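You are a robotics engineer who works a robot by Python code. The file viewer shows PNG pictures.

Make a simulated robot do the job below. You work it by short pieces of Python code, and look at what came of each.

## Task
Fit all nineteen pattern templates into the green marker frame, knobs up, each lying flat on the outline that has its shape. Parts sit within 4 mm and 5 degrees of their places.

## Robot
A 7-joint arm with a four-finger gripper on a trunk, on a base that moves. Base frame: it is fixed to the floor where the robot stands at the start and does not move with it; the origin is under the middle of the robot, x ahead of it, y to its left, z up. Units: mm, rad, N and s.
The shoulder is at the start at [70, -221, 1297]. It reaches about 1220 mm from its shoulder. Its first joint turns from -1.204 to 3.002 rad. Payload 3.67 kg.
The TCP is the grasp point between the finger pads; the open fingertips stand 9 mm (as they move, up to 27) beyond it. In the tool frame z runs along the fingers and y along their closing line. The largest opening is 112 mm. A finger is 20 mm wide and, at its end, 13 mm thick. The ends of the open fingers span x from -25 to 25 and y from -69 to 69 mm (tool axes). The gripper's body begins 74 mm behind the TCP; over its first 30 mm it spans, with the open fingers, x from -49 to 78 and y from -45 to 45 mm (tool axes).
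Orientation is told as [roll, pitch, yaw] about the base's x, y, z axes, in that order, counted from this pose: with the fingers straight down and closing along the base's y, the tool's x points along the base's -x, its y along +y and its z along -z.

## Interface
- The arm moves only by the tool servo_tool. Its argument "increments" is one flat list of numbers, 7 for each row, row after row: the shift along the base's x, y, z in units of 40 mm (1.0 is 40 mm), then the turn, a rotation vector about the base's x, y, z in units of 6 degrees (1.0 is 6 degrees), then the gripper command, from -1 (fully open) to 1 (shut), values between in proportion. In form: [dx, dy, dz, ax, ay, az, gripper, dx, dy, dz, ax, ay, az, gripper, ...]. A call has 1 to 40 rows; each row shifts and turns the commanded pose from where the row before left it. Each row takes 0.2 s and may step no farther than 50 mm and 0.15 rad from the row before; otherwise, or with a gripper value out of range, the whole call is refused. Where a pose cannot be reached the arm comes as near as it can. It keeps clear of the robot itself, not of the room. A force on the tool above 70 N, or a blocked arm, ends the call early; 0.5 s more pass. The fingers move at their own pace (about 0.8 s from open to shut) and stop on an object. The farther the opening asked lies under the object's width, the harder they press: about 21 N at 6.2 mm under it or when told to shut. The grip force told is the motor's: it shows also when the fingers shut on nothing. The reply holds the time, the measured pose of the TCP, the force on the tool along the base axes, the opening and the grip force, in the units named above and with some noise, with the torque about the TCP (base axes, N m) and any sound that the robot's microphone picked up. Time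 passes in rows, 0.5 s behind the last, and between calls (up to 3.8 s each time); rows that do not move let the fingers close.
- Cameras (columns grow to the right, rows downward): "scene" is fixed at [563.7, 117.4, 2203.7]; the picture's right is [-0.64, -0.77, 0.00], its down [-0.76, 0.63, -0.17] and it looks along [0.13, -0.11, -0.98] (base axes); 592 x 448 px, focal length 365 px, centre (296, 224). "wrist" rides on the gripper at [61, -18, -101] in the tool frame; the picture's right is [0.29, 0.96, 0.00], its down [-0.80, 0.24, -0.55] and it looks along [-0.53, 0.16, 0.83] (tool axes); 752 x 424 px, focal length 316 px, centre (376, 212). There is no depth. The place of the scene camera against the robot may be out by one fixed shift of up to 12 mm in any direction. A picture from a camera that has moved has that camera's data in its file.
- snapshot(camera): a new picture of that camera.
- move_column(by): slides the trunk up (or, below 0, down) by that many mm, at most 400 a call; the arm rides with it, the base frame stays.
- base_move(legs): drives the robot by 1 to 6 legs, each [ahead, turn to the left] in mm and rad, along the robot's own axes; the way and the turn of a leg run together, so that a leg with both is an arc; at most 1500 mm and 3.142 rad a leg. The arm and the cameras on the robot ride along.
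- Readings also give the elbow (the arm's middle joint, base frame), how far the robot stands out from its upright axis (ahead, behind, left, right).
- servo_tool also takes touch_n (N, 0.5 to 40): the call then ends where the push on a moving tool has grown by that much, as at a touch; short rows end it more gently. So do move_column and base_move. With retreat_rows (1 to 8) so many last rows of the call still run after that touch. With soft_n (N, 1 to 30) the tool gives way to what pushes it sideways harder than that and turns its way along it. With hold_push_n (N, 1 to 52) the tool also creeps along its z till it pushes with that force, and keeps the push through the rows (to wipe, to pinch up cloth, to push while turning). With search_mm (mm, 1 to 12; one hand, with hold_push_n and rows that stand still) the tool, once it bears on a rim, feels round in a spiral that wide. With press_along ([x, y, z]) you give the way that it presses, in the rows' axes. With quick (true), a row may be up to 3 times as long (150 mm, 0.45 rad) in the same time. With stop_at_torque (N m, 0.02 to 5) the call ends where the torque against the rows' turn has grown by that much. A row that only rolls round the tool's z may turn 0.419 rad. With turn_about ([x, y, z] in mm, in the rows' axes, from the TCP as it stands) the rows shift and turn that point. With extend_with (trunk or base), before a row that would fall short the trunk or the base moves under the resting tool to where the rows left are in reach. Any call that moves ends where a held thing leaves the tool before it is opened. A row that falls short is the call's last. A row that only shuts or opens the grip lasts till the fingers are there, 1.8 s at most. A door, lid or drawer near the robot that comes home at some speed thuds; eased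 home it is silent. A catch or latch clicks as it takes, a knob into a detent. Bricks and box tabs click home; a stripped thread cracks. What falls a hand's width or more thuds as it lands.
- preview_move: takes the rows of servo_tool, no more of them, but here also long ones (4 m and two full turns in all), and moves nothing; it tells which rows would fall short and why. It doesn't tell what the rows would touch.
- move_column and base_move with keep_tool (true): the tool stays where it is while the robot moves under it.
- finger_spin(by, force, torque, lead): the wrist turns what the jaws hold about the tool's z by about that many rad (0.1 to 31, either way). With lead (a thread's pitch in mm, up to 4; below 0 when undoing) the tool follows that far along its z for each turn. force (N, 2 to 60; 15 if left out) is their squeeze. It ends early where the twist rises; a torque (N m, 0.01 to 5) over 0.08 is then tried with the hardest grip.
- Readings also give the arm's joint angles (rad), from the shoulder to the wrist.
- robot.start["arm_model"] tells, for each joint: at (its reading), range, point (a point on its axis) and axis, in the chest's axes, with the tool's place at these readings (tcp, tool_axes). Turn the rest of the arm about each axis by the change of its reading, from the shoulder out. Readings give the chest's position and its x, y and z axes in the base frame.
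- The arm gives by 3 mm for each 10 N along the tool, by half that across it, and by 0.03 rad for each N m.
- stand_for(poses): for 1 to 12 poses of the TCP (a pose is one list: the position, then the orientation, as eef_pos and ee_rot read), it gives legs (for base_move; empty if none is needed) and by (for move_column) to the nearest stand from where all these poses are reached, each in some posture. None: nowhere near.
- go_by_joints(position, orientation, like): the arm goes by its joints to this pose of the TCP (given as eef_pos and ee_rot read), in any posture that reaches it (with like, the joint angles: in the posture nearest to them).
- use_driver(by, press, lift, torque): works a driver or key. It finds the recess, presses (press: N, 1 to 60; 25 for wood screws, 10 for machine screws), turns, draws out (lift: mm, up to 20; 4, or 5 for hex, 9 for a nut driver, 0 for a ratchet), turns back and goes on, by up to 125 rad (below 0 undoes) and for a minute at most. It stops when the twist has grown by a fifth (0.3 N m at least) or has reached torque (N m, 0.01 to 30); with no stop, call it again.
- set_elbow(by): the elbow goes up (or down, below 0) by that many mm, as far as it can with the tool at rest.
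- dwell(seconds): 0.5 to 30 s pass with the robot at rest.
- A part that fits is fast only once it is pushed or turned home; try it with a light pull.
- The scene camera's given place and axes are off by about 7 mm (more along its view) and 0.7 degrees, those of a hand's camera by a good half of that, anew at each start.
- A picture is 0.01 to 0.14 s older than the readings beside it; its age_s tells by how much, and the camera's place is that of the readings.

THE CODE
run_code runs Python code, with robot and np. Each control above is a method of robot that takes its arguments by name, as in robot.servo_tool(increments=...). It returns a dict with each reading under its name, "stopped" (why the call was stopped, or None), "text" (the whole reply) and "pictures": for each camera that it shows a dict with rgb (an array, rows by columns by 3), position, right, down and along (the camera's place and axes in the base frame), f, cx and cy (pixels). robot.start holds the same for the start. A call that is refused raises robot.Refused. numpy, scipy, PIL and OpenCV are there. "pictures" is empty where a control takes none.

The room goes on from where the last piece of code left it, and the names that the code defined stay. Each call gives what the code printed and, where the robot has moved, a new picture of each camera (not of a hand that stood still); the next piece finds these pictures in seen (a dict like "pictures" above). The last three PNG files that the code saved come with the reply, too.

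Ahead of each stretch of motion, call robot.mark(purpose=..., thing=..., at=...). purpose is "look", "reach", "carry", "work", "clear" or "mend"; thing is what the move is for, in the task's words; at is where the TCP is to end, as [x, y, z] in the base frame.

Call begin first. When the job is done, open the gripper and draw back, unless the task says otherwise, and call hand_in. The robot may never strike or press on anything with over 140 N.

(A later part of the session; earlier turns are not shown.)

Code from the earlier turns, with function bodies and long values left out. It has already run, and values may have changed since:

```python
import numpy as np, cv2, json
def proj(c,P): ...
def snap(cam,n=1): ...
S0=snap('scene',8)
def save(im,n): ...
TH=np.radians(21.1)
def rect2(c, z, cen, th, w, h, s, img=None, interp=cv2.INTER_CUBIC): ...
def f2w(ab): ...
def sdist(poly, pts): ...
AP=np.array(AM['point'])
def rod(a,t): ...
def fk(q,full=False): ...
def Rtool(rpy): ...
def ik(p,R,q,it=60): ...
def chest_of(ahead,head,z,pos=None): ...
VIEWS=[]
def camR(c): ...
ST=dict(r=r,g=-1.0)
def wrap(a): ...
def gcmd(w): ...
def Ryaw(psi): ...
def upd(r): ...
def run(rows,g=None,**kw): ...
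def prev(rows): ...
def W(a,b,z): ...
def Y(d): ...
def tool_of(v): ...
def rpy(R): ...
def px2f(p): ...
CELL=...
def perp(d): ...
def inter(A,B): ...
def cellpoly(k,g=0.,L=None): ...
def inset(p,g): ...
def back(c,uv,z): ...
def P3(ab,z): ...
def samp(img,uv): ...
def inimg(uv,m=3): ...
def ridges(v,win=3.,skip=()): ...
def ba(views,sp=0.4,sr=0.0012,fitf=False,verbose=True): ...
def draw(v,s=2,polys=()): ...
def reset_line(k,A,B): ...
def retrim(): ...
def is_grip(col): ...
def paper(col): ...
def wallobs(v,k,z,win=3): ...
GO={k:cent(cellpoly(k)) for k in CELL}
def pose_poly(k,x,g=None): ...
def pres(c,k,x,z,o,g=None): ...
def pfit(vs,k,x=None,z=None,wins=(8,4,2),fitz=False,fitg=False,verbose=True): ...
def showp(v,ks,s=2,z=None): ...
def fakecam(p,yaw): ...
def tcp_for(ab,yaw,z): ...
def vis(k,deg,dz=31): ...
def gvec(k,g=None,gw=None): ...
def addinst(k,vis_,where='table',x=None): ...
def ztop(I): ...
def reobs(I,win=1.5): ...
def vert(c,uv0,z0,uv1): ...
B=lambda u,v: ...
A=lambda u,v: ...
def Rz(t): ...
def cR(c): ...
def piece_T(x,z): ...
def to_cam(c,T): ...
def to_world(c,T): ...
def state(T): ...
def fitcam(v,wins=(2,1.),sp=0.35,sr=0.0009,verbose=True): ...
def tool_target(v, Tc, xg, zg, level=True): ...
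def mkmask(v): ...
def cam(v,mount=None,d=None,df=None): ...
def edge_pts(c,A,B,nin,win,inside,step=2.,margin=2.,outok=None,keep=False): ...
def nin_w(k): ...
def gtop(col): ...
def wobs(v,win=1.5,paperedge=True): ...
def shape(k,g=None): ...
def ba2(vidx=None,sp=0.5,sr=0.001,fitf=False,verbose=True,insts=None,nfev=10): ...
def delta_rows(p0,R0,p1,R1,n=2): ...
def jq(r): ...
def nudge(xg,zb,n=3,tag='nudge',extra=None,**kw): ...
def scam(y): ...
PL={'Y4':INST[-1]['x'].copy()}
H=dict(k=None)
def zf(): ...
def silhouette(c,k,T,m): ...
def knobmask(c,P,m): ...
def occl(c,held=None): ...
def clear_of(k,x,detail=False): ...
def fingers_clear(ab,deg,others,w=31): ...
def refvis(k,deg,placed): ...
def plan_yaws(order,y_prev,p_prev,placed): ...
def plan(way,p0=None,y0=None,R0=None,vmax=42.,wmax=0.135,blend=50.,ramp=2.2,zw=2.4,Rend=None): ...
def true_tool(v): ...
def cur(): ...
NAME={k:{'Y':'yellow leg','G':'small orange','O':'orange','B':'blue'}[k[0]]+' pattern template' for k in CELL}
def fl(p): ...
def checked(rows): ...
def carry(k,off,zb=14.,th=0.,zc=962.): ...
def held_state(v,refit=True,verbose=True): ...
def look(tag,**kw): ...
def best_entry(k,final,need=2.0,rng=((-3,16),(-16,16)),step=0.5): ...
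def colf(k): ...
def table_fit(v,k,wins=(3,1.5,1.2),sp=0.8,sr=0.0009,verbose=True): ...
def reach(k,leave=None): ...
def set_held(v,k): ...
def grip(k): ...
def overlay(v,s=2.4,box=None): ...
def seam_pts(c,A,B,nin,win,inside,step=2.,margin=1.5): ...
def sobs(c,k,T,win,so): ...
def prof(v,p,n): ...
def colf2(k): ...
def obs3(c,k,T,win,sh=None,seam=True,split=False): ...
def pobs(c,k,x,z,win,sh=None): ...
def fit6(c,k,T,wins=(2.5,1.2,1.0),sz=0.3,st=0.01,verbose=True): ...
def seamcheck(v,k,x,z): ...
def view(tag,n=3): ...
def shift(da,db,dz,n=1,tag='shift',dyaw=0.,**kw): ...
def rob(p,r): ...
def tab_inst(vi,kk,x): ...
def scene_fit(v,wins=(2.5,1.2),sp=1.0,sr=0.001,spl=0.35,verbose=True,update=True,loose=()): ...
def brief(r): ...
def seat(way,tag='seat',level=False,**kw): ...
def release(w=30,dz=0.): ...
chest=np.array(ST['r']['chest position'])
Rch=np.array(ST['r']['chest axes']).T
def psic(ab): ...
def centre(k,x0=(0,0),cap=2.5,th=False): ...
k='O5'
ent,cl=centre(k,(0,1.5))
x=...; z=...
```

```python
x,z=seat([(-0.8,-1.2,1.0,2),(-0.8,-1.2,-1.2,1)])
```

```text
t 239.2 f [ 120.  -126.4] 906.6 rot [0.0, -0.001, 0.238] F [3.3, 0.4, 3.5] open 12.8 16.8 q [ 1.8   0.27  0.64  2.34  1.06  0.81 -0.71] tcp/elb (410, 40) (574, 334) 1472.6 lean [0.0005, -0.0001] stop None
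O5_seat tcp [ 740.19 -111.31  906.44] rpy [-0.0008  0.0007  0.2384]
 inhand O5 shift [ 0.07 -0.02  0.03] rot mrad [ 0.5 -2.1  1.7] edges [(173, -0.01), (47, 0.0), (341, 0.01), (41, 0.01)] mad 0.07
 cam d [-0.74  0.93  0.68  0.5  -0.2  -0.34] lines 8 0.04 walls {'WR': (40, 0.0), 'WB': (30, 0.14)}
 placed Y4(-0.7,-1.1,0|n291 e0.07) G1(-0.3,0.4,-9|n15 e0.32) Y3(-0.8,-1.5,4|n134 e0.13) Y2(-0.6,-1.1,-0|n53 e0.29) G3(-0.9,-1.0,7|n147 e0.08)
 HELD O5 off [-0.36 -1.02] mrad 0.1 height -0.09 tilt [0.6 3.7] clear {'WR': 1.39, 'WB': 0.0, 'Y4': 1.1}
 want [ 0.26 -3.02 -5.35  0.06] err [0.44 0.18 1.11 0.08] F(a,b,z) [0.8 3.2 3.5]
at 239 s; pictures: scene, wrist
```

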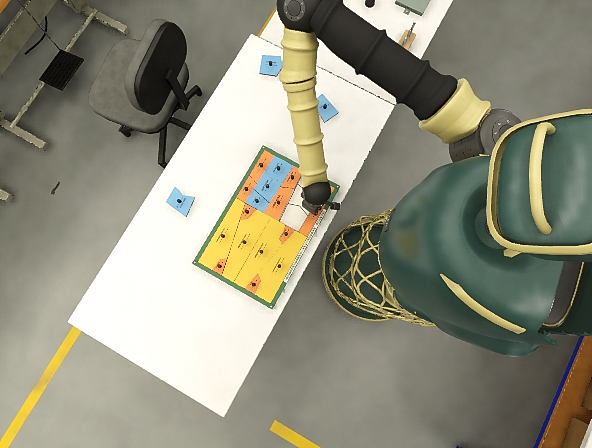

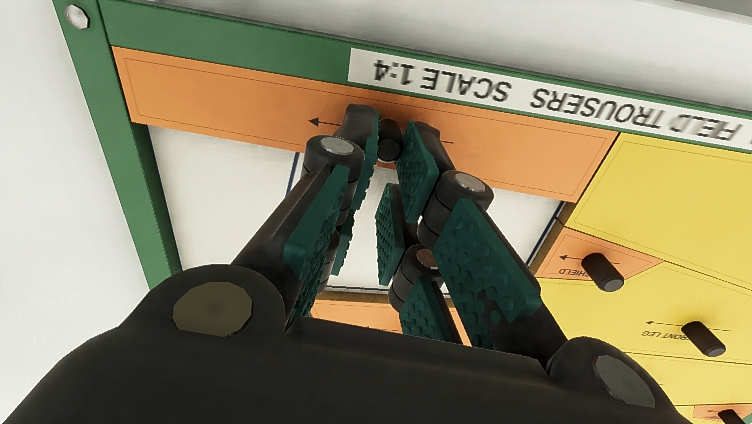

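```python
release()
k='B4'; ent,cl=best_entry(k,(-1,0.3),need=2.6,rng=((2,10),(-2,3))); print(ent,cl)
reach(k); grip(k); x,z=carry(k,ent)
```

```text
t 240.2 f [ 119.5 -126.5] 906.4 rot [0.0, 0.0, 0.238] F [-1.7, -0.6, -0.7] open 29.9 0.0 q [ 1.8   0.27  0.64  2.34  1.06  0.81 -0.71] tcp/elb (410, 40) (574, 334) 1471.7 lean [0.0003, -0.0001] stop None
    ['mean force: [0.13, 0.27, 0.35]']
[4.  0.5] 2.448515906920764
t 245.4 f [564.  289.8] 902.7 rot [-0.004, 0.002, -1.638] F [1.3, -0.4, -0.1] open 29.9 0.1 q [ 1.85  0.87  0.52  1.43  1.98  0.8  -0.71] tcp/elb (765, 535) (418, 604) 1448.8 lean [0.0007, -0.0006] stop None
B4_down tcp [1289.09 -375.56  902.98] rpy [-3.4000e-03  9.0000e-04 -1.6365e+00]
 cam d [ 0.    0.06 -1.28 -0.08 -0.18  0.  ] B4(0.2,-0.1,-1|n296 e0.06)
   B4 edges [(26, -0.07), (118, -0.0), (90, -0.02), (31, 0.01), (31, 0.02)]
 knob in tool [16.5  1.3 33. ]
t 245.9 f [563.9 289.6] 903.2 rot [-0.004, 0.003, -1.638] F [-0.5, 0.8, -0.4] open 13.0 15.7 q [ 1.85  0.87  0.52  1.43  1.98  0.8  -0.72] tcp/elb (765, 535) (415, 606) 1449.6 lean [0.0006, -0.0006] stop None
    ['mean force: [0.26, 0.13, -0.17]']
B4_grip tcp [1288.93 -375.49  903.33] rpy [-4.1000e-03  1.5000e-03 -1.6365e+00]
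 cam d [ 0.36  0.   -1.23 -0.05 -0.02 -0.01] B4(-0.4,-1.2,-0|n286 e0.05)
   B4 edges [(25, 0.02), (117, -0.01), (88, -0.01), (56, -0.01), (0, None)]
t 251.0 f [ 72.3 -68.4] 920.6 rot [-0.001, 0.003, -0.445] F [0.3, 0.4, -1.0] open 13.0 16.8 q [ 1.86  0.22  0.68  2.21  1.27  0.74 -0.2 ] tcp/elb (474, 1) (571, 306) 1502.5 lean [0.0003, -0.0002] stop None
B4_over tcp [777.8  -46.82 922.27] rpy [ 2.000e-04  2.200e-03 -4.454e-01]
 inhand B4 shift [ 0.01 -0.01  0.03] rot mrad [-0.4  1.2  0.2] edges [(25, 0.03), (117, 0.0), (88, -0.01), (50, -0.01), (0, None)] mad 0.04
 cam d [-0.33  0.16  0.26  0.21 -0.55  1.24] lines 31 0.06 walls {'WR': (48, -0.06), 'WT': (46, -0.02), 'WB': (60, -0.05)}
 placed Y1(-0.6,0.2,-0|n176 e0.17) Y3(-0.3,-1.3,5|n297 e0.06) Y2(-0.5,-1.1,0|n327 e0.08) G3(-0.7,-0.8,8|n109 e0.05) G2(-1.8,-0.8,-2|n132 e0.12) O1(-0.3,0.4,-2|n11 e0.30) B1(-0.6,1.4,-0|n77 e0.08) O3(-1.4,2.1,2|n75 e0.07) O5(-0.4,-0.5,1|n445 e0.05)
 HELD B4 off [ 3.07 -1.48] mrad 0.4 height 13.49 tilt [-4.6  2.8] clear {'Y4': 4.55, 'Y3': 4.04, 'G3': 4.34, 'O3': 4.57, 'O5': -0.0}
at 251 s; pictures: scene, wrist
```

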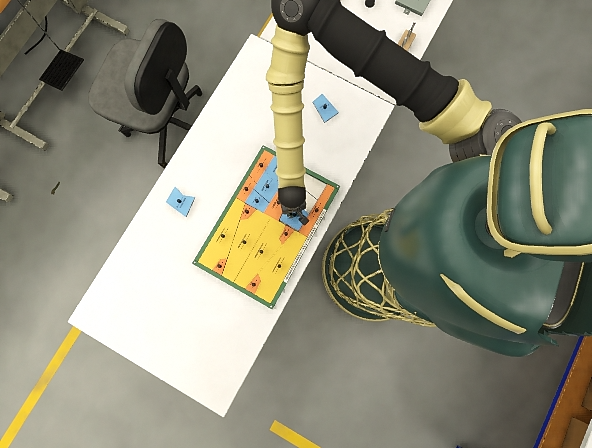

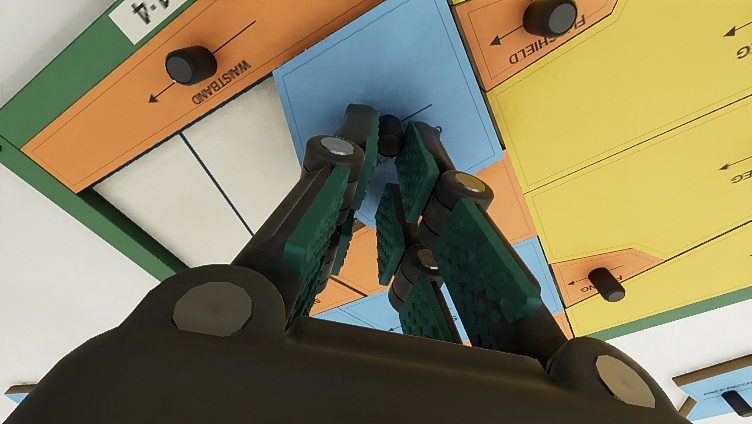

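```python
x,z=seat([(3.07,0.3,12,1),(3.07,0.3,10.2,1)],'rim')
if z>8.3 and min(clear_of(k,x,True).values())>1.0:
    x,z=shift(0,0,-(z-4.0),2,tag='low')
    if z<6.5 and min(clear_of(k,x,True).values())>-0.3:
        x,z=seat([(-1.8,0.4,1.0,2),(-1.8,0.4,-1.2,1)])
```

```text
t 251.8 f [ 73.4 -65.7] 918.6 rot [-0.001, 0.003, -0.445] F [0.2, -0.6, -0.4] open 13.0 16.7 q [ 1.85  0.22  0.68  2.2   1.27  0.74 -0.21] tcp/elb (476, 2) (571, 307) 1503.6 lean [0.0002, -0.0001] stop None
B4_rim tcp [780.15 -47.07 918.47] rpy [-3.000e-04  3.700e-03 -4.449e-01]
 inhand B4 shift [-0.   -0.    0.01] rot mrad [-0.5  0.9 -0. ] edges [(25, 0.03), (117, 0.0), (88, -0.0), (53, -0.03), (0, None)] mad 0.04
 cam d [ 0.08  0.25  0.01  0.6  -1.34  0.58] lines 32 0.04 walls {'WR': (49, -0.04), 'WT': (44, 0.16), 'WB': (57, -0.05)}
 placed Y1(-0.6,0.2,-0|n170 e0.13) Y3(-0.2,-1.2,4|n331 e0.05) Y2(-0.4,-1.0,0|n333 e0.07) G3(-0.6,-0.7,8|n107 e0.04) G2(-1.7,-0.8,-3|n124 e0.12) O1(-0.1,0.5,-3|n10 e0.27) B1(-0.4,1.5,0|n83 e0.06) O3(-1.3,2.2,2|n81 e0.07) O5(-0.5,-0.5,1|n470 e0.06)
 HELD B4 off [4.17 1.39] mrad 0.3 height 10.55 tilt [-6.3  1.8] clear {'Y4': 5.64, 'Y3': 5.04, 'G3': 5.33, 'O3': 1.78, 'O5': 2.86}
 want [-0.    1.78 -3.29 -0.44] err [1.1  1.09 0.35 0.26] F(a,b,z) [ 0.6 -0.  -0.4]
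t 252.7 f [ 73.8 -67.1] 911.9 rot [-0.001, 0.003, -0.445] F [0.6, 0.5, -0.9] open 13.0 16.2 q [ 1.84  0.21  0.67  2.19  1.26  0.74 -0.21] tcp/elb (475, 2) (571, 306) 1492.9 lean [0.0003, -0.0001] stop None
B4_low tcp [781.13 -46.67 913.63] rpy [-0.0006  0.0026 -0.4451]
 inhand B4 shift [-0.   -0.    0.01] rot mrad [-0.   0.8  0.2] edges [(25, 0.02), (117, 0.01), (88, -0.0), (54, -0.01), (0, None)] mad 0.04
 cam d [ 0.3   0.69 -0.17  1.07 -1.02  0.72] lines 32 0.05 walls {'WR': (50, -0.07), 'WT': (40, -0.03), 'WB': (59, -0.03)}
 placed Y1(-0.4,0.1,-0|n151 e0.15) Y3(-0.1,-1.2,4|n329 e0.05) Y2(-0.3,-1.0,-0|n319 e0.07) G3(-0.5,-0.7,8|n118 e0.04) G2(-1.5,-0.8,-3|n123 e0.13) B1(-0.3,1.6,0|n81 e0.05) O3(-1.2,2.2,2|n82 e0.07) O5(-0.5,-0.5,-0|n471 e0.05)
 HELD B4 off [4.11 1.37] mrad 0.3 height 4.43 tilt [-6.7  2.2] clear {'Y4': 5.58, 'Y3': 4.89, 'G3': 5.21, 'O3': 1.82, 'O5': 2.79}
 want [ 0.    0.   -6.55  0.  ] err [-0.06 -0.02  0.43  0.02] F(a,b,z) [-0.3  0.7 -0.9]
t 253.7 f [ 68.7 -66.4] 908.4 rot [-0.003, 0.003, -0.445] F [-0.9, -1.0, 4.3] open 13.0 16.5 q [ 1.83  0.2   0.68  2.18  1.26  0.74 -0.2 ] tcp/elb (476, -2) (575, 299) 1491.6 lean [0.0002, -0.0002] stop None
B4_seat tcp [779.19 -41.05 909.45] rpy [-2.000e-04  2.400e-03 -4.438e-01]
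 inhand B4 shift [-0.04 -0.09 -0.03] rot mrad [-0.8 -0.3 -0.9] edges [(25, 0.02), (117, -0.01), (88, 0.01), (56, -0.06), (0, None)] mad 0.06
 cam d [-0.7   0.02 -1.05  0.25 -0.38 -0.48] lines 32 0.03 walls {'WR': (48, -0.09), 'WT': (36, 0.05), 'WB': (57, -0.01)}
 placed Y1(-0.3,0.2,-0|n134 e0.17) Y3(-0.1,-1.2,4|n319 e0.05) Y2(-0.2,-1.0,-0|n300 e0.07) G3(-0.5,-0.7,7|n104 e0.04) G2(-1.5,-0.8,-3|n94 e0.15) B1(-0.3,1.6,1|n56 e0.05) O3(-1.1,2.2,3|n66 e0.08) O5(-0.5,-0.5,0|n447 e0.04)
 HELD B4 off [-0.99  0.6 ] mrad -0.5 height -0.26 tilt [-6.1  1. ] clear {'Y4': 0.46, 'Y3': -0.24, 'G3': 0.08, 'O3': 2.22, 'O5': 1.82}
 want [-5.91 -0.97 -5.63 -0.28] err [ 0.81  0.2   0.94 -0.48] F(a,b,z) [ 0.6 -1.2  4.3]
at 254 s; pictures: scene, wrist
```

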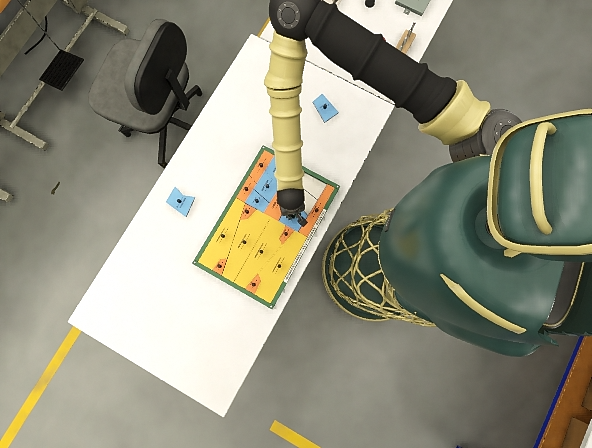

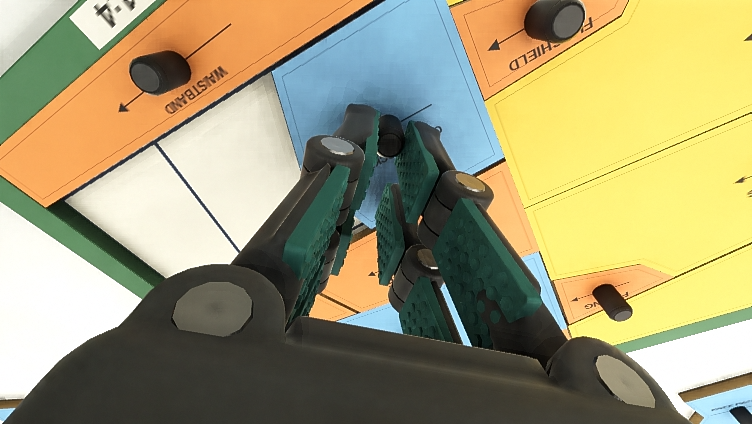

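```python
release()
k='B5'; ent,cl=best_entry(k,(-1,0.3),need=2.6,rng=((2,8),(-2,3))); print(ent,cl)
reach(k); grip(k); x,z=carry(k,ent)
```

```text
t 254.3 f [ 69.2 -66.7] 907.5 rot [-0.001, 0.003, -0.445] F [0.2, 0.3, 0.3] open 29.7 0.0 q [ 1.83  0.2   0.67  2.18  1.26  0.74 -0.2 ] tcp/elb (476, -1) (578, 298) 1490.9 lean [0.0002, 0.0] stop None
    ['mean force: [-0.41, -0.68, 1.48]']
[8.  0.5] 1.947227111944118
t 258.0 f [-81.5 309.4] 900.4 rot [-0.007, -0.002, -1.78] F [-0.5, 0.0, 0.7] open 29.7 0.1 q [1.59 0.02 0.88 1.06 1.98 1.   0.05] tcp/elb (869, -101) (592, 202) 1373.3 lean [0.0003, -0.0004] stop None
B5_down tcp [1075.52  233.82  900.75] rpy [-0.005  -0.0022 -1.7813]
 cam d [-0.1   0.03  0.18 -0.02 -0.01  0.  ] B5(0.2,0.3,-1|n359 e0.06)
   B5 edges [(40, -0.04), (52, -0.01), (10, -0.04), (104, -0.02), (153, 0.02)]
 knob in tool [16.1  0.7 32.2]
t 258.5 f [-82.6 309.3] 899.8 rot [-0.007, -0.002, -1.78] F [0.6, 0.4, 0.6] open 13.4 16.0 q [1.59 0.02 0.88 1.06 1.98 1.   0.05] tcp/elb (869, -103) (592, 199) 1371.1 lean [0.0003, -0.0001] stop None
    ['mean force: [-0.08, 0.36, 0.09]']
B5_grip tcp [1074.43  235.51  900.11] rpy [-0.0064 -0.0036 -1.7817]
 cam d [ 0.35 -0.13  0.19  0.08  0.12 -0.01] B5(-0.9,-1.0,-1|n334 e0.06)
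   B5 edges [(65, -0.01), (0, None), (12, 0.08), (104, -0.01), (153, 0.02)]
t 264.8 f [126.9 -66.2] 921.1 rot [0.003, -0.005, 1.291] F [-0.4, -0.3, -0.1] open 13.4 16.4 q [ 1.84  0.35  0.65  2.26  1.2   0.78 -1.99] tcp/elb (469, 55) (557, 375) 1490.7 lean [0.0003, -0.0002] stop None
B5_over tcp [801.43 -94.66 922.8 ] rpy [ 0.0023 -0.0042  1.293 ]
 inhand B5 shift [0.04 0.05 0.06] rot mrad [-1.6  0.1  0.7] edges [(65, 0.02), (0, None), (8, 0.09), (104, 0.0), (153, 0.01)] mad 0.06
 cam d [-0.53  0.02 -0.63  0.66 -0.03 -0.16] lines 0 None walls {'WR': (16, 0.09), 'WT': (36, -0.04), 'WB': (71, -0.0)}
 placed Y4(-0.5,-0.9,1|n86 e0.11) O2(0.6,0.5,-3|n151 e0.18) B3(0.9,1.2,-0|n344 e0.05) B2(1.2,1.3,0|n252 e0.08) O4(0.9,1.3,-1|n245 e0.05) O3(-1.1,2.1,2|n86 e0.08) O5(-0.1,-0.8,-0|n317 e0.08) B4(-1.0,0.4,-1|n25 e0.09)
 HELD B5 off [7.09 1.65] mrad -1.3 height 15.05 tilt [-6.6 -8. ] clear {'O4': 0.89, 'O3': 1.78, 'O5': 3.48}
at 265 s; pictures: scene, wrist
```

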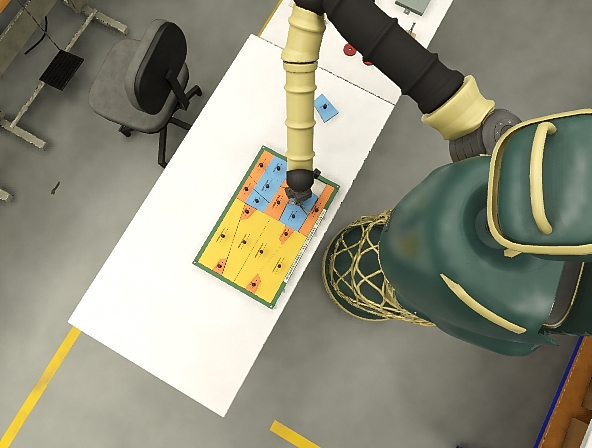

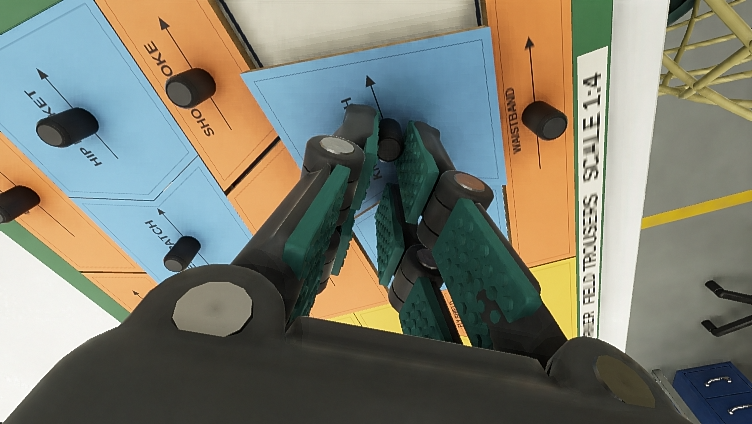

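```python
x,z=seat([(7.09,0.9,12.5,1),(7.09,0.9,10.2,1)],'rim')
if z>8.3 and min(clear_of(k,x,True).values())>1.0:
    x,z=shift(0,0,-(z-4.0),2,tag='low')
    if z<6.5 and min(clear_of(k,x,True).values())>-0.3:
        x,z=seat([(-2.7,0.4,1.2,3),(-2.7,0.4,-1.2,1)])
```

```text
t 265.5 f [127.  -66.6] 917.8 rot [0.003, -0.003, 1.291] F [0.9, -0.7, -0.3] open 13.4 15.7 q [ 1.83  0.36  0.66  2.26  1.18  0.79 -1.99] tcp/elb (469, 55) (557, 374) 1487.2 lean [0.0002, -0.0002] stop None
B5_rim tcp [799.1  -95.88 916.43] rpy [ 0.0033 -0.0027  1.293 ]
 inhand B5 shift [ 0.02 -0.    0.02] rot mrad [-1.3 -0.3  0.2] edges [(65, 0.02), (0, None), (11, 0.07), (104, -0.01), (153, 0.01)] mad 0.06
 cam d [-0.19  0.   -0.18  0.77 -1.1  -0.25] lines 0 None walls {'WR': (16, 0.02), 'WT': (37, -0.02), 'WB': (75, -0.0)}
 placed Y4(-0.4,-1.0,1|n82 e0.11) O2(0.9,0.5,-4|n139 e0.19) B3(1.0,1.3,1|n337 e0.06) O1(-0.3,0.4,-3|n17 e1.02) B2(1.2,1.4,0|n250 e0.09) O4(1.0,1.4,-0|n256 e0.05) O3(-1.1,2.2,2|n86 e0.07) O5(0.1,-0.8,0|n318 e0.09) B4(-1.0,0.4,-1|n25 e0.12)
 HELD B5 off [7.48 0.67] mrad -1.2 height 11.0 tilt [-5.4 -9.8] clear {'O4': 1.93, 'O3': 2.81, 'O5': 2.5}
 want [ 0.   -0.75 -4.85  1.31] err [ 0.39 -0.23  0.8  -1.16] F(a,b,z) [ 1.   0.6 -0.3]
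t 266.4 f [126.8 -66.9] 909.0 rot [0.003, -0.003, 1.291] F [-0.3, 0.5, -0.3] open 13.4 16.2 q [ 1.81  0.35  0.65  2.25  1.17  0.79 -1.98] tcp/elb (468, 55) (559, 378) 1477.3 lean [0.0002, -0.0002] stop None
B5_low tcp [798.72 -94.2  910.08] rpy [ 0.0022 -0.0039  1.2932]
 inhand B5 shift [ 0.02 -0.    0.01] rot mrad [-0.9 -0.1  0.2] edges [(65, 0.02), (0, None), (11, 0.02), (104, -0.01), (153, 0.01)] mad 0.06
 cam d [-0.35 -0.25 -0.05  0.39  0.02 -0.38] lines 0 None walls {'WR': (9, 0.02), 'WT': (37, -0.02), 'WB': (77, 0.01)}
 placed Y4(-0.3,-1.0,1|n71 e0.06) O2(0.9,0.5,-4|n60 e0.08) B3(0.9,1.2,1|n314 e0.06) B2(1.2,1.3,1|n256 e0.07) O4(1.1,1.4,0|n286 e0.05) O3(-1.0,2.1,1|n105 e0.05) O5(0.3,-0.9,0|n326 e0.05) B4(-1.0,0.3,-1|n30 e0.10)
 HELD B5 off [6.84 0.36] mrad -0.9 height 3.31 tilt [ -5.6 -10.3] clear {'O4': 2.16, 'O3': 3.0, 'O5': 2.2}
 want [ 0.  0. -7.  0.] err [-0.64 -0.3  -0.69  0.29] F(a,b,z) [-0.6 -0.1 -0.3]
t 267.4 f [117.4 -66.8] 906.0 rot [0.001, -0.003, 1.3] F [2.1, -0.7, 2.1] open 13.4 16.4 q [ 1.8   0.33  0.66  2.23  1.18  0.79 -1.98] tcp/elb (470, 46) (566, 363) 1476.2 lean [0.0002, -0.0004] stop None
B5_seat tcp [796.39 -86.45 905.59] rpy [ 1.1000e-03 -2.7000e-03  1.3011e+00]
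 inhand B5 shift [ 0.11 -0.01  0.06] rot mrad [ 1.4 -3.4 -0. ] edges [(66, 0.04), (0, None), (7, 0.0), (104, 0.0), (153, 0.01)] mad 0.06
 cam d [-0.72  0.06  0.05 -0.09 -0.61 -0.3 ] lines 10 0.04 walls {'WT': (34, -0.02), 'WB': (77, 0.02)}
 placed Y4(-0.4,-0.9,1|n80 e0.09) O2(1.0,0.4,-5|n78 e0.23) B3(0.6,1.2,0|n239 e0.06) O1(-0.3,0.4,-2|n16 e0.58) B2(1.0,1.2,0|n309 e0.07) O4(0.7,1.3,-0|n257 e0.05) O3(-1.3,2.0,1|n121 e0.04) O5(0.1,-0.8,0|n352 e0.05) B4(-1.0,0.2,-1|n35 e0.06)
 HELD B5 off [-2.23  0.69] mrad 7.1 height -0.11 tilt [ 0.  -8.3] clear {'O4': 0.84, 'O3': 1.97, 'O5': 1.85, 'B4': -0.61}
 want [-9.54  0.04 -4.51  0.87] err [0.47 0.29 1.09 7.11] F(a,b,z) [1.4 1.7 2.1]
at 267 s; pictures: scene, wrist
```

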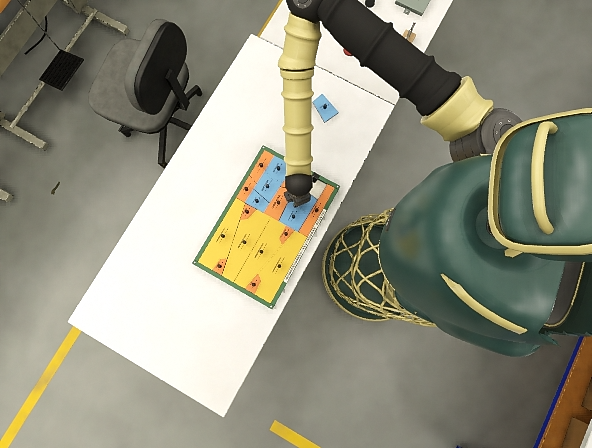

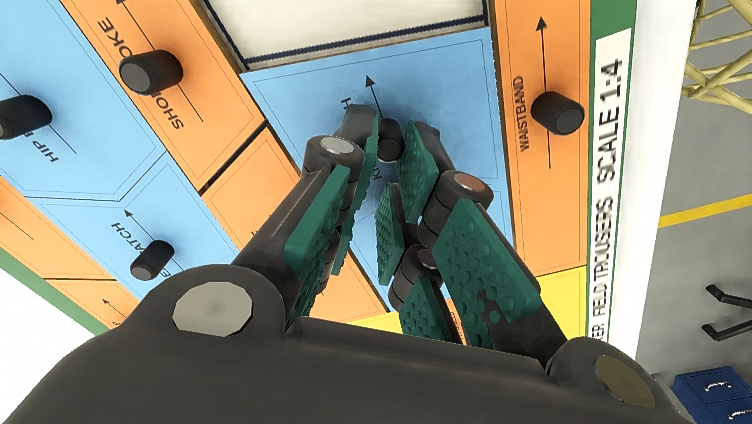

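```python
release()
k='B6'; ent,cl=centre(k,(-0.5,0.3)); print(ent,cl)
reach(k); grip(k); x,z=carry(k,ent,zb=15)
```

```text
t 267.9 f [117.5 -66.1] 904.6 rot [0.001, -0.003, 1.3] F [-0.1, 0.7, -0.6] open 30.0 0.1 q [ 1.8   0.33  0.66  2.23  1.18  0.79 -1.98] tcp/elb (470, 46) (565, 364) 1474.8 lean [0.0004, -0.0002] stop None
    ['mean force: [0.78, -0.09, 1.36]']
[-0.85624945  0.18471526] {'WR': 1.89, 'O4': 1.75, 'O5': 1.7, 'B5': 1.9}
t 271.7 f [489.2  38.4] 901.2 rot [-0.002, -0.004, 0.559] F [-0.6, -0.1, -0.5] open 30.0 0.0 q [ 2.12  1.01  0.22  2.1   1.35  0.68 -2.21] tcp/elb (526, 428) (330, 657) 1500.6 lean [0.0005, -0.0004] stop None
B6_down tcp [1029.47 -396.32  902.63] rpy [-0.0006 -0.0039  0.5601]
 cam d [ 0.26 -0.02 -0.07  0.06  0.07 -0.01] B6(-0.4,-0.8,7|n305 e0.04)
   B6 edges [(5, -0.05), (82, 0.0), (103, -0.01), (115, 0.0)]
 knob in tool [15.6  0.6 33.1]
t 272.2 f [490.1  40.1] 902.3 rot [-0.002, -0.004, 0.559] F [0.0, -0.3, -0.5] open 13.3 16.3 q [ 2.12  1.01  0.22  2.1   1.36  0.68 -2.22] tcp/elb (527, 429) (329, 656) 1502.3 lean [0.0005, -0.0005] stop None
    ['mean force: [0.09, -0.08, 0.26]']
B6_grip tcp [1028.91 -396.    901.62] rpy [ 1.000e-04 -3.500e-03  5.596e-01]
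 cam d [-0.18  0.12  0.14  0.03  0.   -0.  ] B6(0.6,0.4,0|n336 e0.04)
   B6 edges [(28, -0.01), (47, -0.0), (103, -0.03), (158, -0.0)]
t 275.4 f [185.4 -65.6] 921.2 rot [-0.001, 0.0, 0.947] F [-0.3, -0.3, -0.6] open 13.3 16.4 q [ 1.85  0.5   0.62  2.32  1.14  0.82 -1.72] tcp/elb (462, 113) (531, 445) 1481.2 lean [0.0004, -0.0001] stop None
B6_over tcp [ 819.66 -151.79  922.14] rpy [-0.0011 -0.001   0.9454]
 inhand B6 shift [-0.02 -0.05  0.05] rot mrad [ 1.1 -0.8 -0. ] edges [(29, 0.07), (32, 0.02), (102, 0.01), (158, -0.0)] mad 0.04
 cam d [-0.35  0.33 -0.5   0.4   0.13  1.26] lines 0 None walls {'WL': (6, 0.03), 'WR': (73, -0.06), 'WT': (4, 0.03), 'WB': (106, 0.04)}
 placed Y4(-0.5,-0.8,-1|n211 e0.10) G3(-0.6,-0.9,5|n35 e0.07) B3(0.5,1.1,-0|n135 e0.04) O4(0.5,1.2,-1|n78 e0.04) O5(0.1,-0.9,-0|n427 e0.05) B4(-1.3,0.0,0|n101 e0.09) B5(-2.3,0.5,5|n85 e0.06)
 HELD B6 off [-1.82 -0.1 ] mrad -1.4 height 12.95 tilt [ 2.8 -0.3] clear {'WR': 2.77, 'O4': 1.87, 'O5': 1.42, 'B5': 1.08}
at 275 s; pictures: scene, wrist
```

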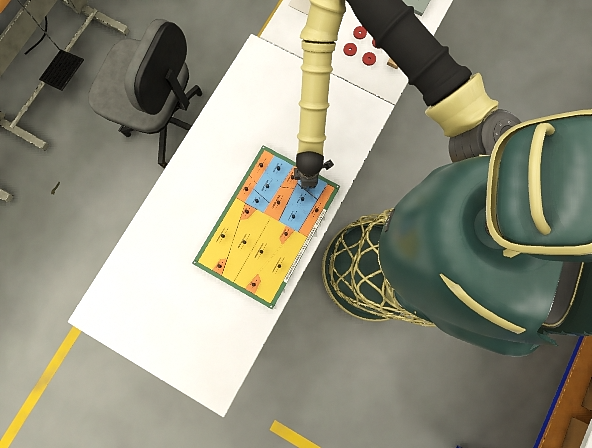

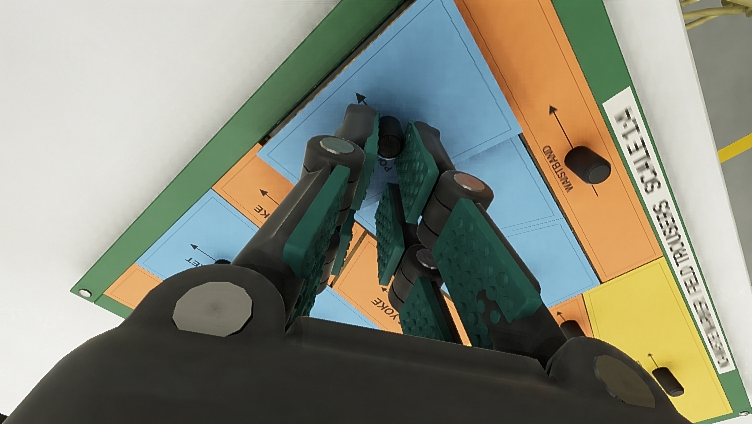

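```python
x,z=shift(0.25,0,-8,3,tag='low')
if z<6.5 and min(clear_of(k,x,True).values())>-0.3:
    x,z=seat([(-0.6,0.1,1.0,1),(-0.6,0.1,-1.2,1)])
```

```text
t 276.3 f [187.8 -65.1] 914.9 rot [-0.001, 0.0, 0.947] F [0.7, -0.2, -0.3] open 13.3 17.0 q [ 1.84  0.5   0.61  2.31  1.13  0.82 -1.72] tcp/elb (462, 116) (530, 445) 1477.3 lean [0.0004, -0.0002] stop None
B6_low tcp [ 823.24 -151.08  914.95] rpy [ 1.00e-04 -2.30e-03  9.47e-01]
 inhand B6 shift [0.02 0.   0.02] rot mrad [ 0.1 -0.6 -0.1] edges [(29, 0.08), (32, 0.02), (102, -0.01), (158, -0.0)] mad 0.05
 cam d [-0.92  0.74 -0.93 -0.39 -0.13 -0.51] lines 0 None walls {'WR': (61, -0.11), 'WT': (3, -0.14), 'WB': (113, 0.04)}
 placed Y4(-0.5,-0.8,-1|n201 e0.10) G3(-0.7,-0.9,4|n34 e0.09) B3(0.6,1.1,0|n130 e0.04) O4(0.6,1.2,-0|n78 e0.03) O5(0.0,-0.8,0|n431 e0.04) B4(-1.3,0.0,2|n99 e0.07) B5(-2.3,0.5,5|n96 e0.04)
 HELD B6 off [-0.79  1.27] mrad -1.6 height 5.88 tilt [2.5 0.2] clear {'WR': 1.74, 'O4': 0.54, 'O5': 2.75, 'B5': 1.78}
 want [ 0.25  0.   -8.    0.  ] err [ 0.78  1.37  0.92 -0.22] F(a,b,z) [ 0.4  0.6 -0.3]
t 277.0 f [187.7 -67.3] 908.1 rot [-0.001, 0.0, 0.947] F [0.2, -0.1, 2.7] open 13.3 16.0 q [ 1.82  0.49  0.61  2.3   1.11  0.82 -1.7 ] tcp/elb (460, 115) (531, 446) 1470.4 lean [0.0003, -0.0002] stop None
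B6_seat tcp [ 818.65 -151.99  908.04] rpy [-6.000e-04 -8.000e-04  9.447e-01]
 inhand B6 shift [0.06 0.05 0.05] rot mrad [-1.   1.2  0.1] edges [(29, 0.05), (46, 0.04), (103, -0.03), (158, 0.01)] mad 0.05
 cam d [-0.4   0.52 -0.36  0.27 -0.43  1.46] lines 0 None walls {'WR': (63, -0.1), 'WT': (3, 0.36), 'WB': (113, 0.02)}
 placed Y4(-0.6,-0.8,-1|n190 e0.11) G3(-0.7,-0.9,4|n26 e0.06) B3(0.6,1.0,-0|n132 e0.03) O4(0.6,1.1,-1|n100 e0.04) O5(-0.0,-0.9,-0|n441 e0.04) B4(-1.3,0.0,2|n95 e0.07) B5(-2.3,0.5,4|n119 e0.05)
 HELD B6 off [-0.78 -1.44] mrad -1.8 height -0.34 tilt [ 2.3 -1.2] clear {'WR': 1.71, 'O4': 3.21, 'O5': 0.12, 'B5': 2.29}
 want [ 0.19 -1.17 -7.08  1.61] err [-0.18 -1.54  0.86 -1.8 ] F(a,b,z) [0.2 0.2 2.7]
at 277 s; pictures: scene, wrist
```

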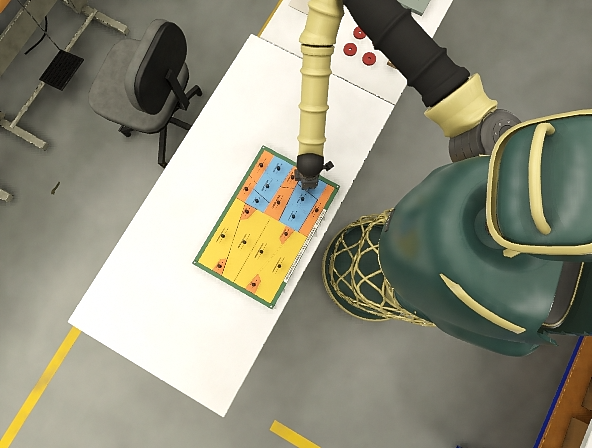

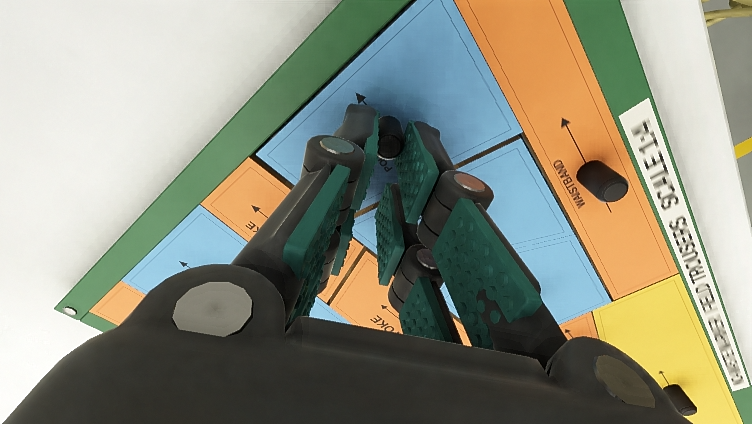

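```python
im=VIEWS[1]['rgb']; GMO=(is_grip(im.reshape(-1,3)).reshape(im.shape[:2])&(im.max(2)<100)).astype(np.uint8); GMO[:70]=0; GMO[335:]=1
GMO=cv2.morphologyEx(GMO,cv2.MORPH_OPEN,np.ones((9,9))); GMO=cv2.dilate(cv2.morphologyEx(GMO,cv2.MORPH_CLOSE,np.ones((21,21))),np.ones((9,9)))>0
gx,gy=np.meshgrid(np.arange(-245,225,15),np.arange(-150,140,15)); GP=P3(np.c_[gx.ravel(),gy.ravel()],zf()); best=[]
for a in range(40,260,30):
  for b in range(-110,10,30):
    for z in (1120,1180):
      for d in (-15,5,25,45,65):
        P=W(a,b,z)
        if np.linalg.norm(P+[0,0,222]-(chest+Rch@AP[1]))<410: continue
        uv=proj(fakecam(P,Y(d)),GP); ok=inimg(uv,2); ok[ok]=~GMO[uv[ok,1].astype(int),uv[ok,0].astype(int)]; best.append((ok.mean()-0.0002*np.hypot(a-187,b+67)-0.0005*abs(d-33),ok.mean(),a,b,z,d))
best.sort(reverse=True); print(best[:3]); _,_,a,b,z,d=best[0]
k=H['k']; PL[k]=H['x'].copy(); H['k']=None
robot.mark(purpose="clear",thing=NAME[k],at=fl(W(a,b,z)))
run(np.zeros((1,6)),g=gcmd(30))
p,_=cur(); rows,Q=plan([(np.r_[p[:2],965],ST['yaw']),(W(a,b,z),Y(d))],vmax=40,zw=1.4); checked(rows)
g=np.interp(np.arange(len(rows)),[3,len(rows)-1],[gcmd(30),-1]); r=run(rows,g=g)
v=view('final',5); v['mask']=GMO
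_c2=cam
def cam(v,mount=None,d=None,df=None):
    c=_c2(v,mount,d,df)
    if 'mask' in v: c['mask']=v['mask']
    return c
scene_fit(v,spl=1.0)
for kk in CELL:
    x=PL[kk]; print(kk,'off',(x[:2]-GO[kk]).round(1),'dist',np.linalg.norm(x[:2]-GO[kk]).round(1),'deg',np.degrees(x[2]).round(2),'seen',len(v['po'].get(kk,[])))
save(overlay({**v,'obs':[],'wobs':[],'po':{}},2.4),'a.png'); save(rect2(cam(v),zf(),f2w([-13,-8]),TH,540,360,3),'b.png')
```

```text
[(np.float64(0.9683308705285467), np.float64(0.99375), 190, -20, 1180, 65), (np.float64(0.9680474646996736), np.float64(0.9875), 190, -50, 1180, 65), (np.float64(0.9588687775465824), np.float64(0.98125), 160, -50, 1180, 65)]
t 277.7 f [188.5 -67.4] 907.9 rot [-0.001, 0.0, 0.947] F [-0.7, 0.8, 0.1] open 30.1 0.0 q [ 1.82  0.49  0.61  2.3   1.11  0.82 -1.7 ] tcp/elb (460, 116) (534, 445) 1469.7 lean [0.0003, -0.0002] stop None
    ['mean force: [0.24, 0.04, 0.43]']
t 280.3 f [189.6 -20.3] 1177.6 rot [0.004, -0.004, 1.504] F [0.1, 0.9, -0.7] open 112.0 0.0 q [ 2.33  0.65  0.75  2.37  1.83  0.97 -2.75] tcp/elb (506, 123) (401, 512) 1661.4 lean [0.0001, -0.0005] stop None
final tcp [ 864.65 -136.08 1178.91] rpy [ 0.0038 -0.0039  1.503 ]
 cam d [-0.21  0.21 -0.22  0.08 -0.56 -0.23] lines 0 None walls {'WL': (35, -0.07), 'WR': (81, 0.03), 'WT': (80, 0.39), 'WB': (28, 0.17)}
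 placed Y4(-1.0,-0.7,-1|n86 e0.40) G4(-0.5,-1.1,-0|n21 e0.68) Y1(-0.5,0.5,-0|n131 e0.26) G1(-0.3,0.9,-6|n18 e0.40) Y3(-0.6,-1.2,1|n109 e0.36) Y2(-0.4,-0.6,-1|n127 e0.26) G3(-0.9,-0.4,7|n36 e0.40) O2(1.3,0.7,-4|n131 e0.18) B3(1.1,1.4,-1|n124 e0.18) G2(-1.4,-0.7,-3|n38 e0.23) O1(0.2,1.1,-5|n70 e0.26) B2(1.0,1.4,1|n97 e0.23) B1(-0.2,1.7,2|n71 e0.28) O4(1.0,1.2,-4|n108 e0.20) O3(-1.0,2.2,0|n110 e0.29) O5(-0.0,-0.9,-1|n165 e0.22) B4(-1.3,0.3,3|n62 e0.23) B5(-1.9,0.5,6|n88 e0.22) B6(-0.4,-1.4,-2|n152 e0.18)
Y1 off [-0.5  0.5] dist 0.7 deg -0.0 seen 131
G1 off [-0.3  0.9] dist 0.9 deg -0.37 seen 18
Y2 off [-0.4 -0.6] dist 0.7 deg -0.05 seen 127
G2 off [-1.4 -0.7] dist 1.6 deg -0.18 seen 38
Y3 off [-0.6 -1.2] dist 1.3 deg 0.09 seen 109
G3 off [-0.9 -0.4] dist 1.0 deg 0.38 seen 36
G4 off [-0.5 -1.1] dist 1.2 deg -0.01 seen 21
Y4 off [-1.  -0.7] dist 1.2 deg -0.07 seen 86
O1 off [0.2 1.1] dist 1.1 deg -0.26 seen 70
O2 off [1.3 0.7] dist 1.5 deg -0.23 seen 131
B1 off [-0.2  1.7] dist 1.7 deg 0.11 seen 71
B2 off [1.  1.4] dist 1.8 deg 0.03 seen 97
B3 off [1.1 1.4] dist 1.7 deg -0.03 seen 124
O3 off [-1.   2.2] dist 2.4 deg 0.01 seen 110
O4 off [1.  1.2] dist 1.6 deg -0.25 seen 108
B4 off [-1.3  0.3] dist 1.3 deg 0.15 seen 62
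B5 off [-1.9  0.5] dist 2.0 deg 0.36 seen 88
B6 off [-0.4 -1.4] dist 1.5 deg -0.12 seen 152
O5 off [-0.  -0.9] dist 0.9 deg -0.06 seen 165
at 280 s; pictures: scene, wrist, a.png, b.png
```

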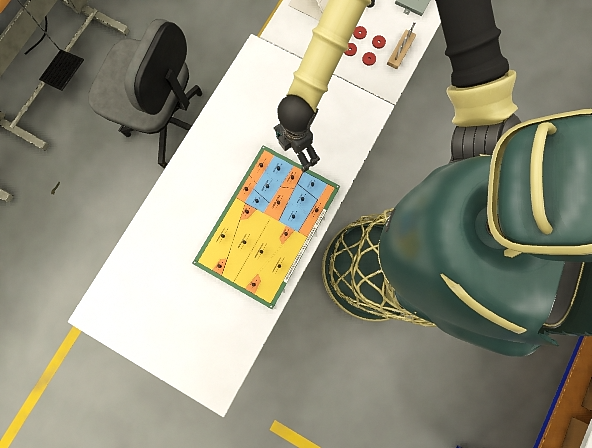

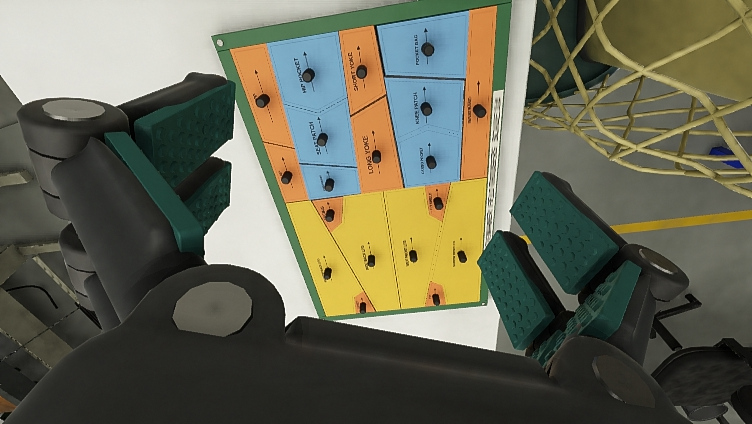

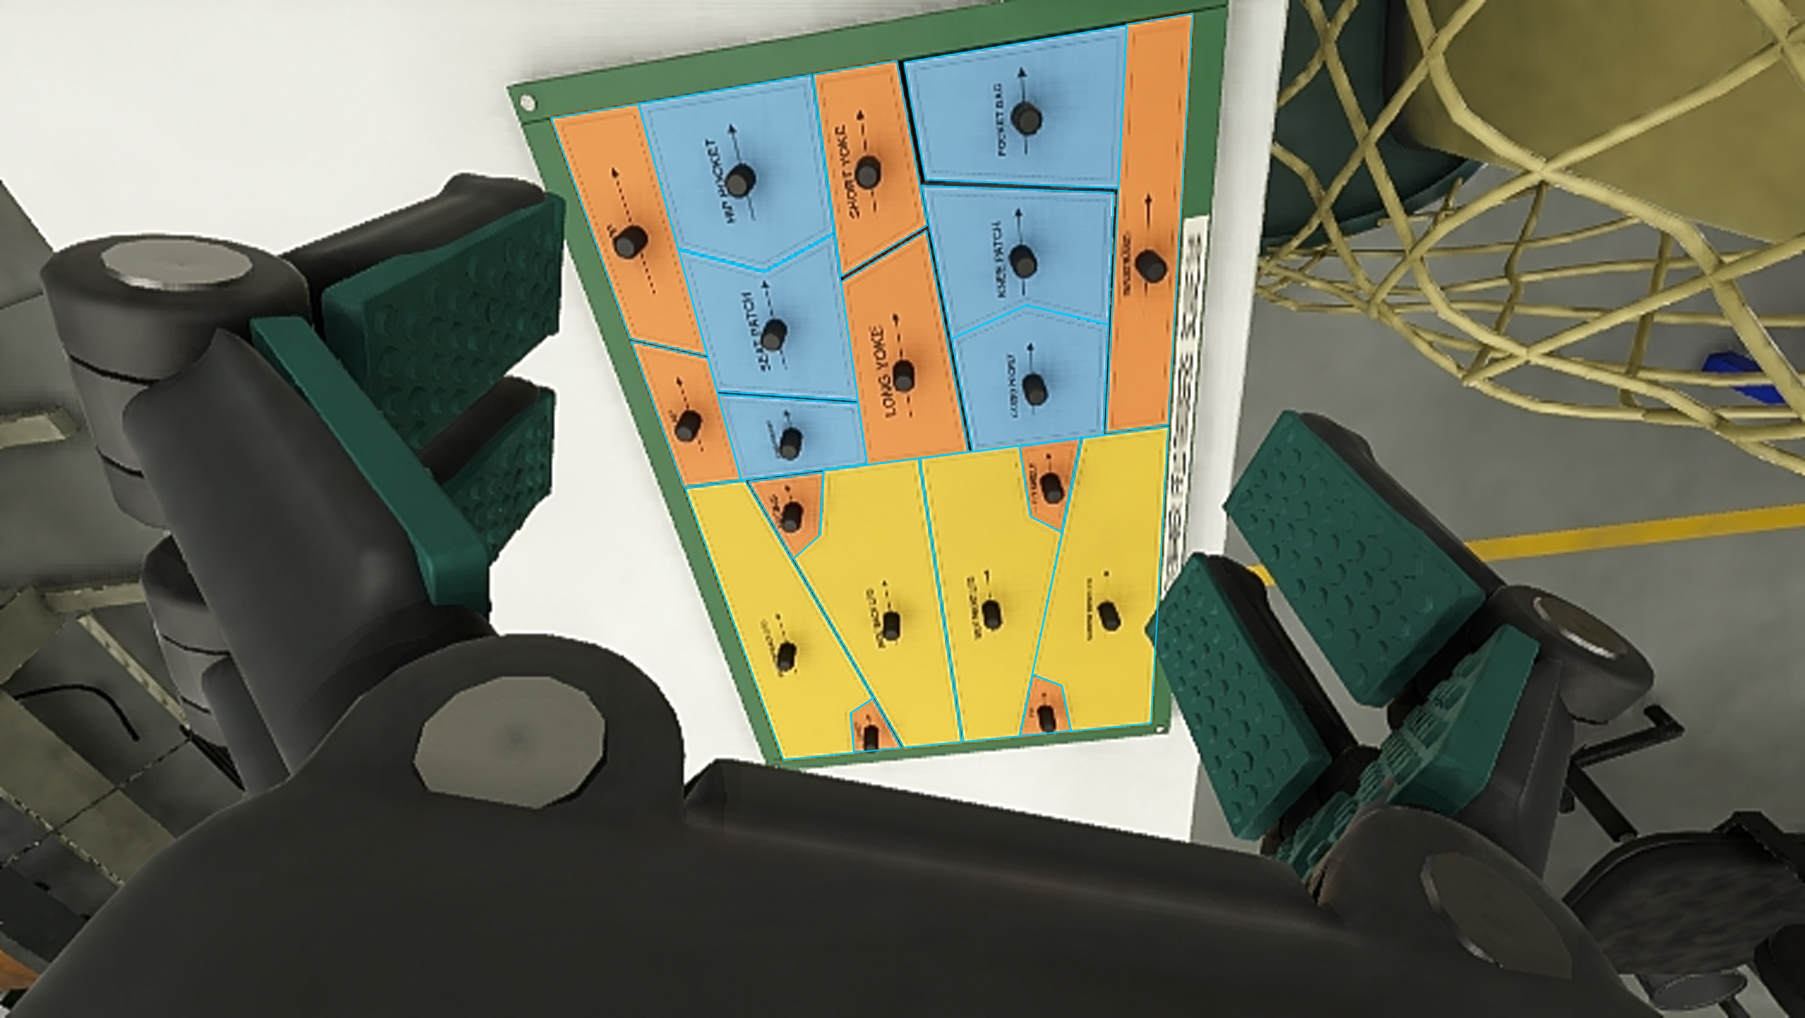

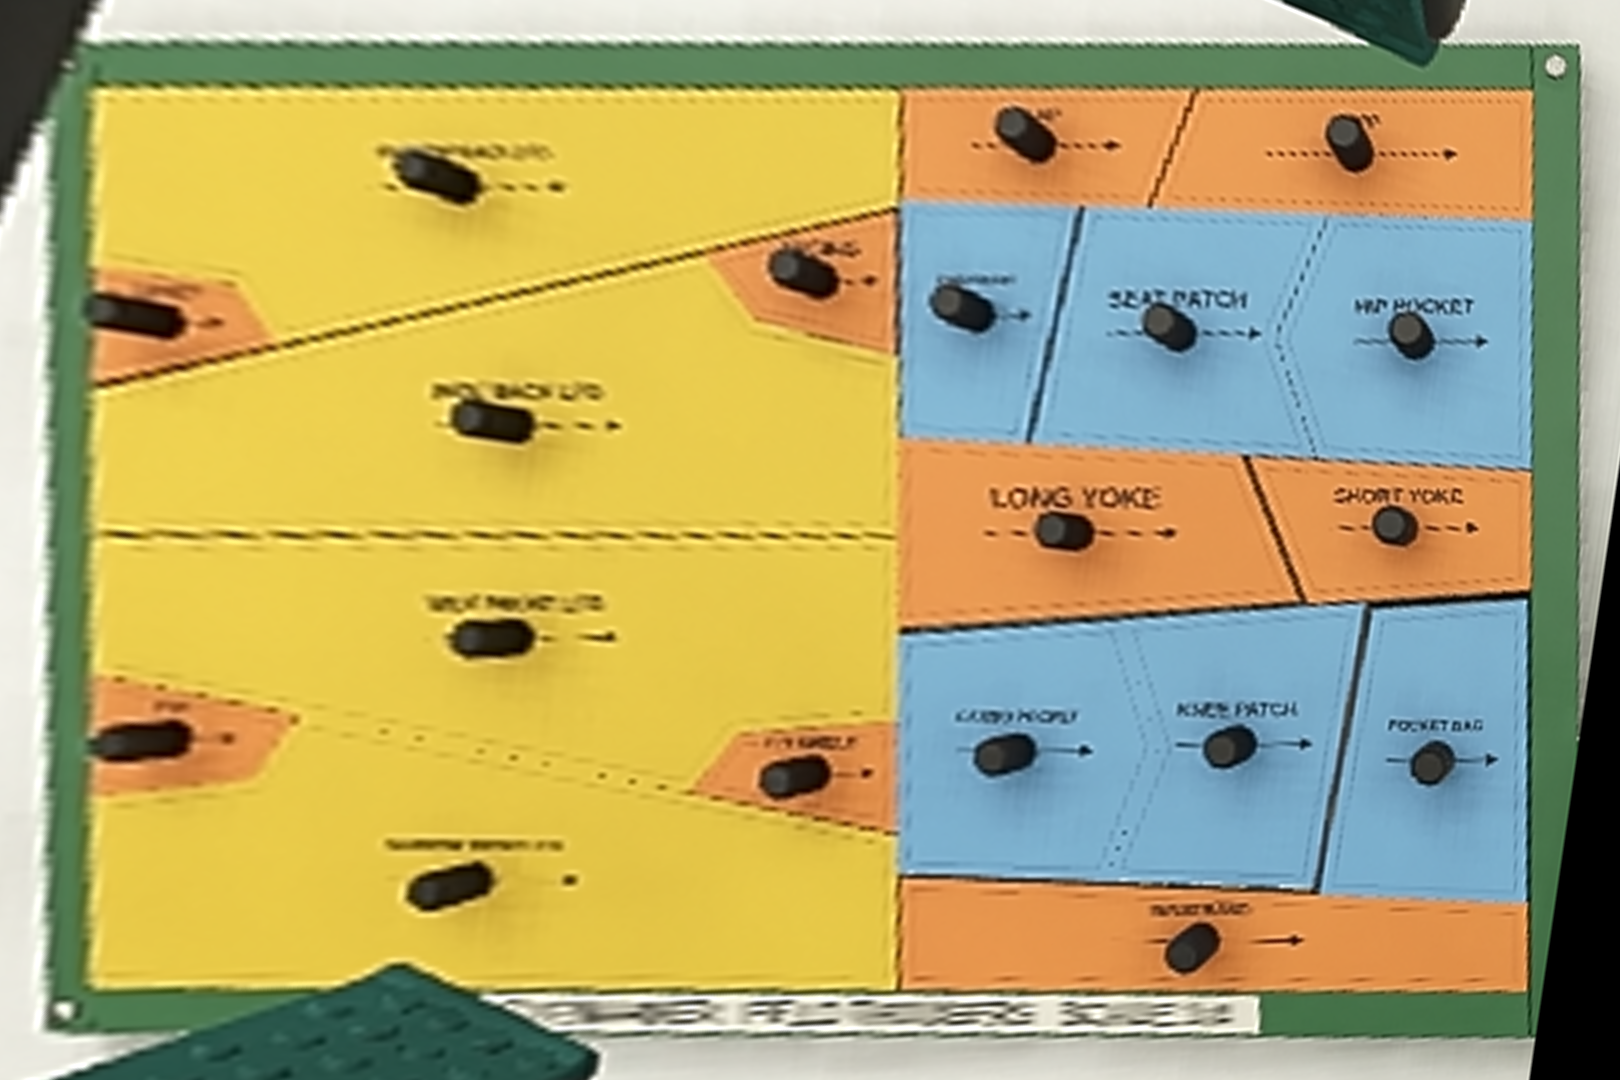

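```python
S2=snap('scene',4)
g=np.median(S0['rgb'][300:400,0:60])/np.median(S2['rgb'][300:400,0:60])
save(np.vstack([np.hstack([S0['rgb'],S2['rgb']]),np.hstack([np.abs(S0['rgb']-S2['rgb']*g)*3,S2['rgb']*0])]),'a.png')
print(ST['r']['chest axes'][2],ST['r']['opening'])
```

```text
[0.0001, -0.0005, 1.0] 112.0
at 280 s; pictures: a.png
```

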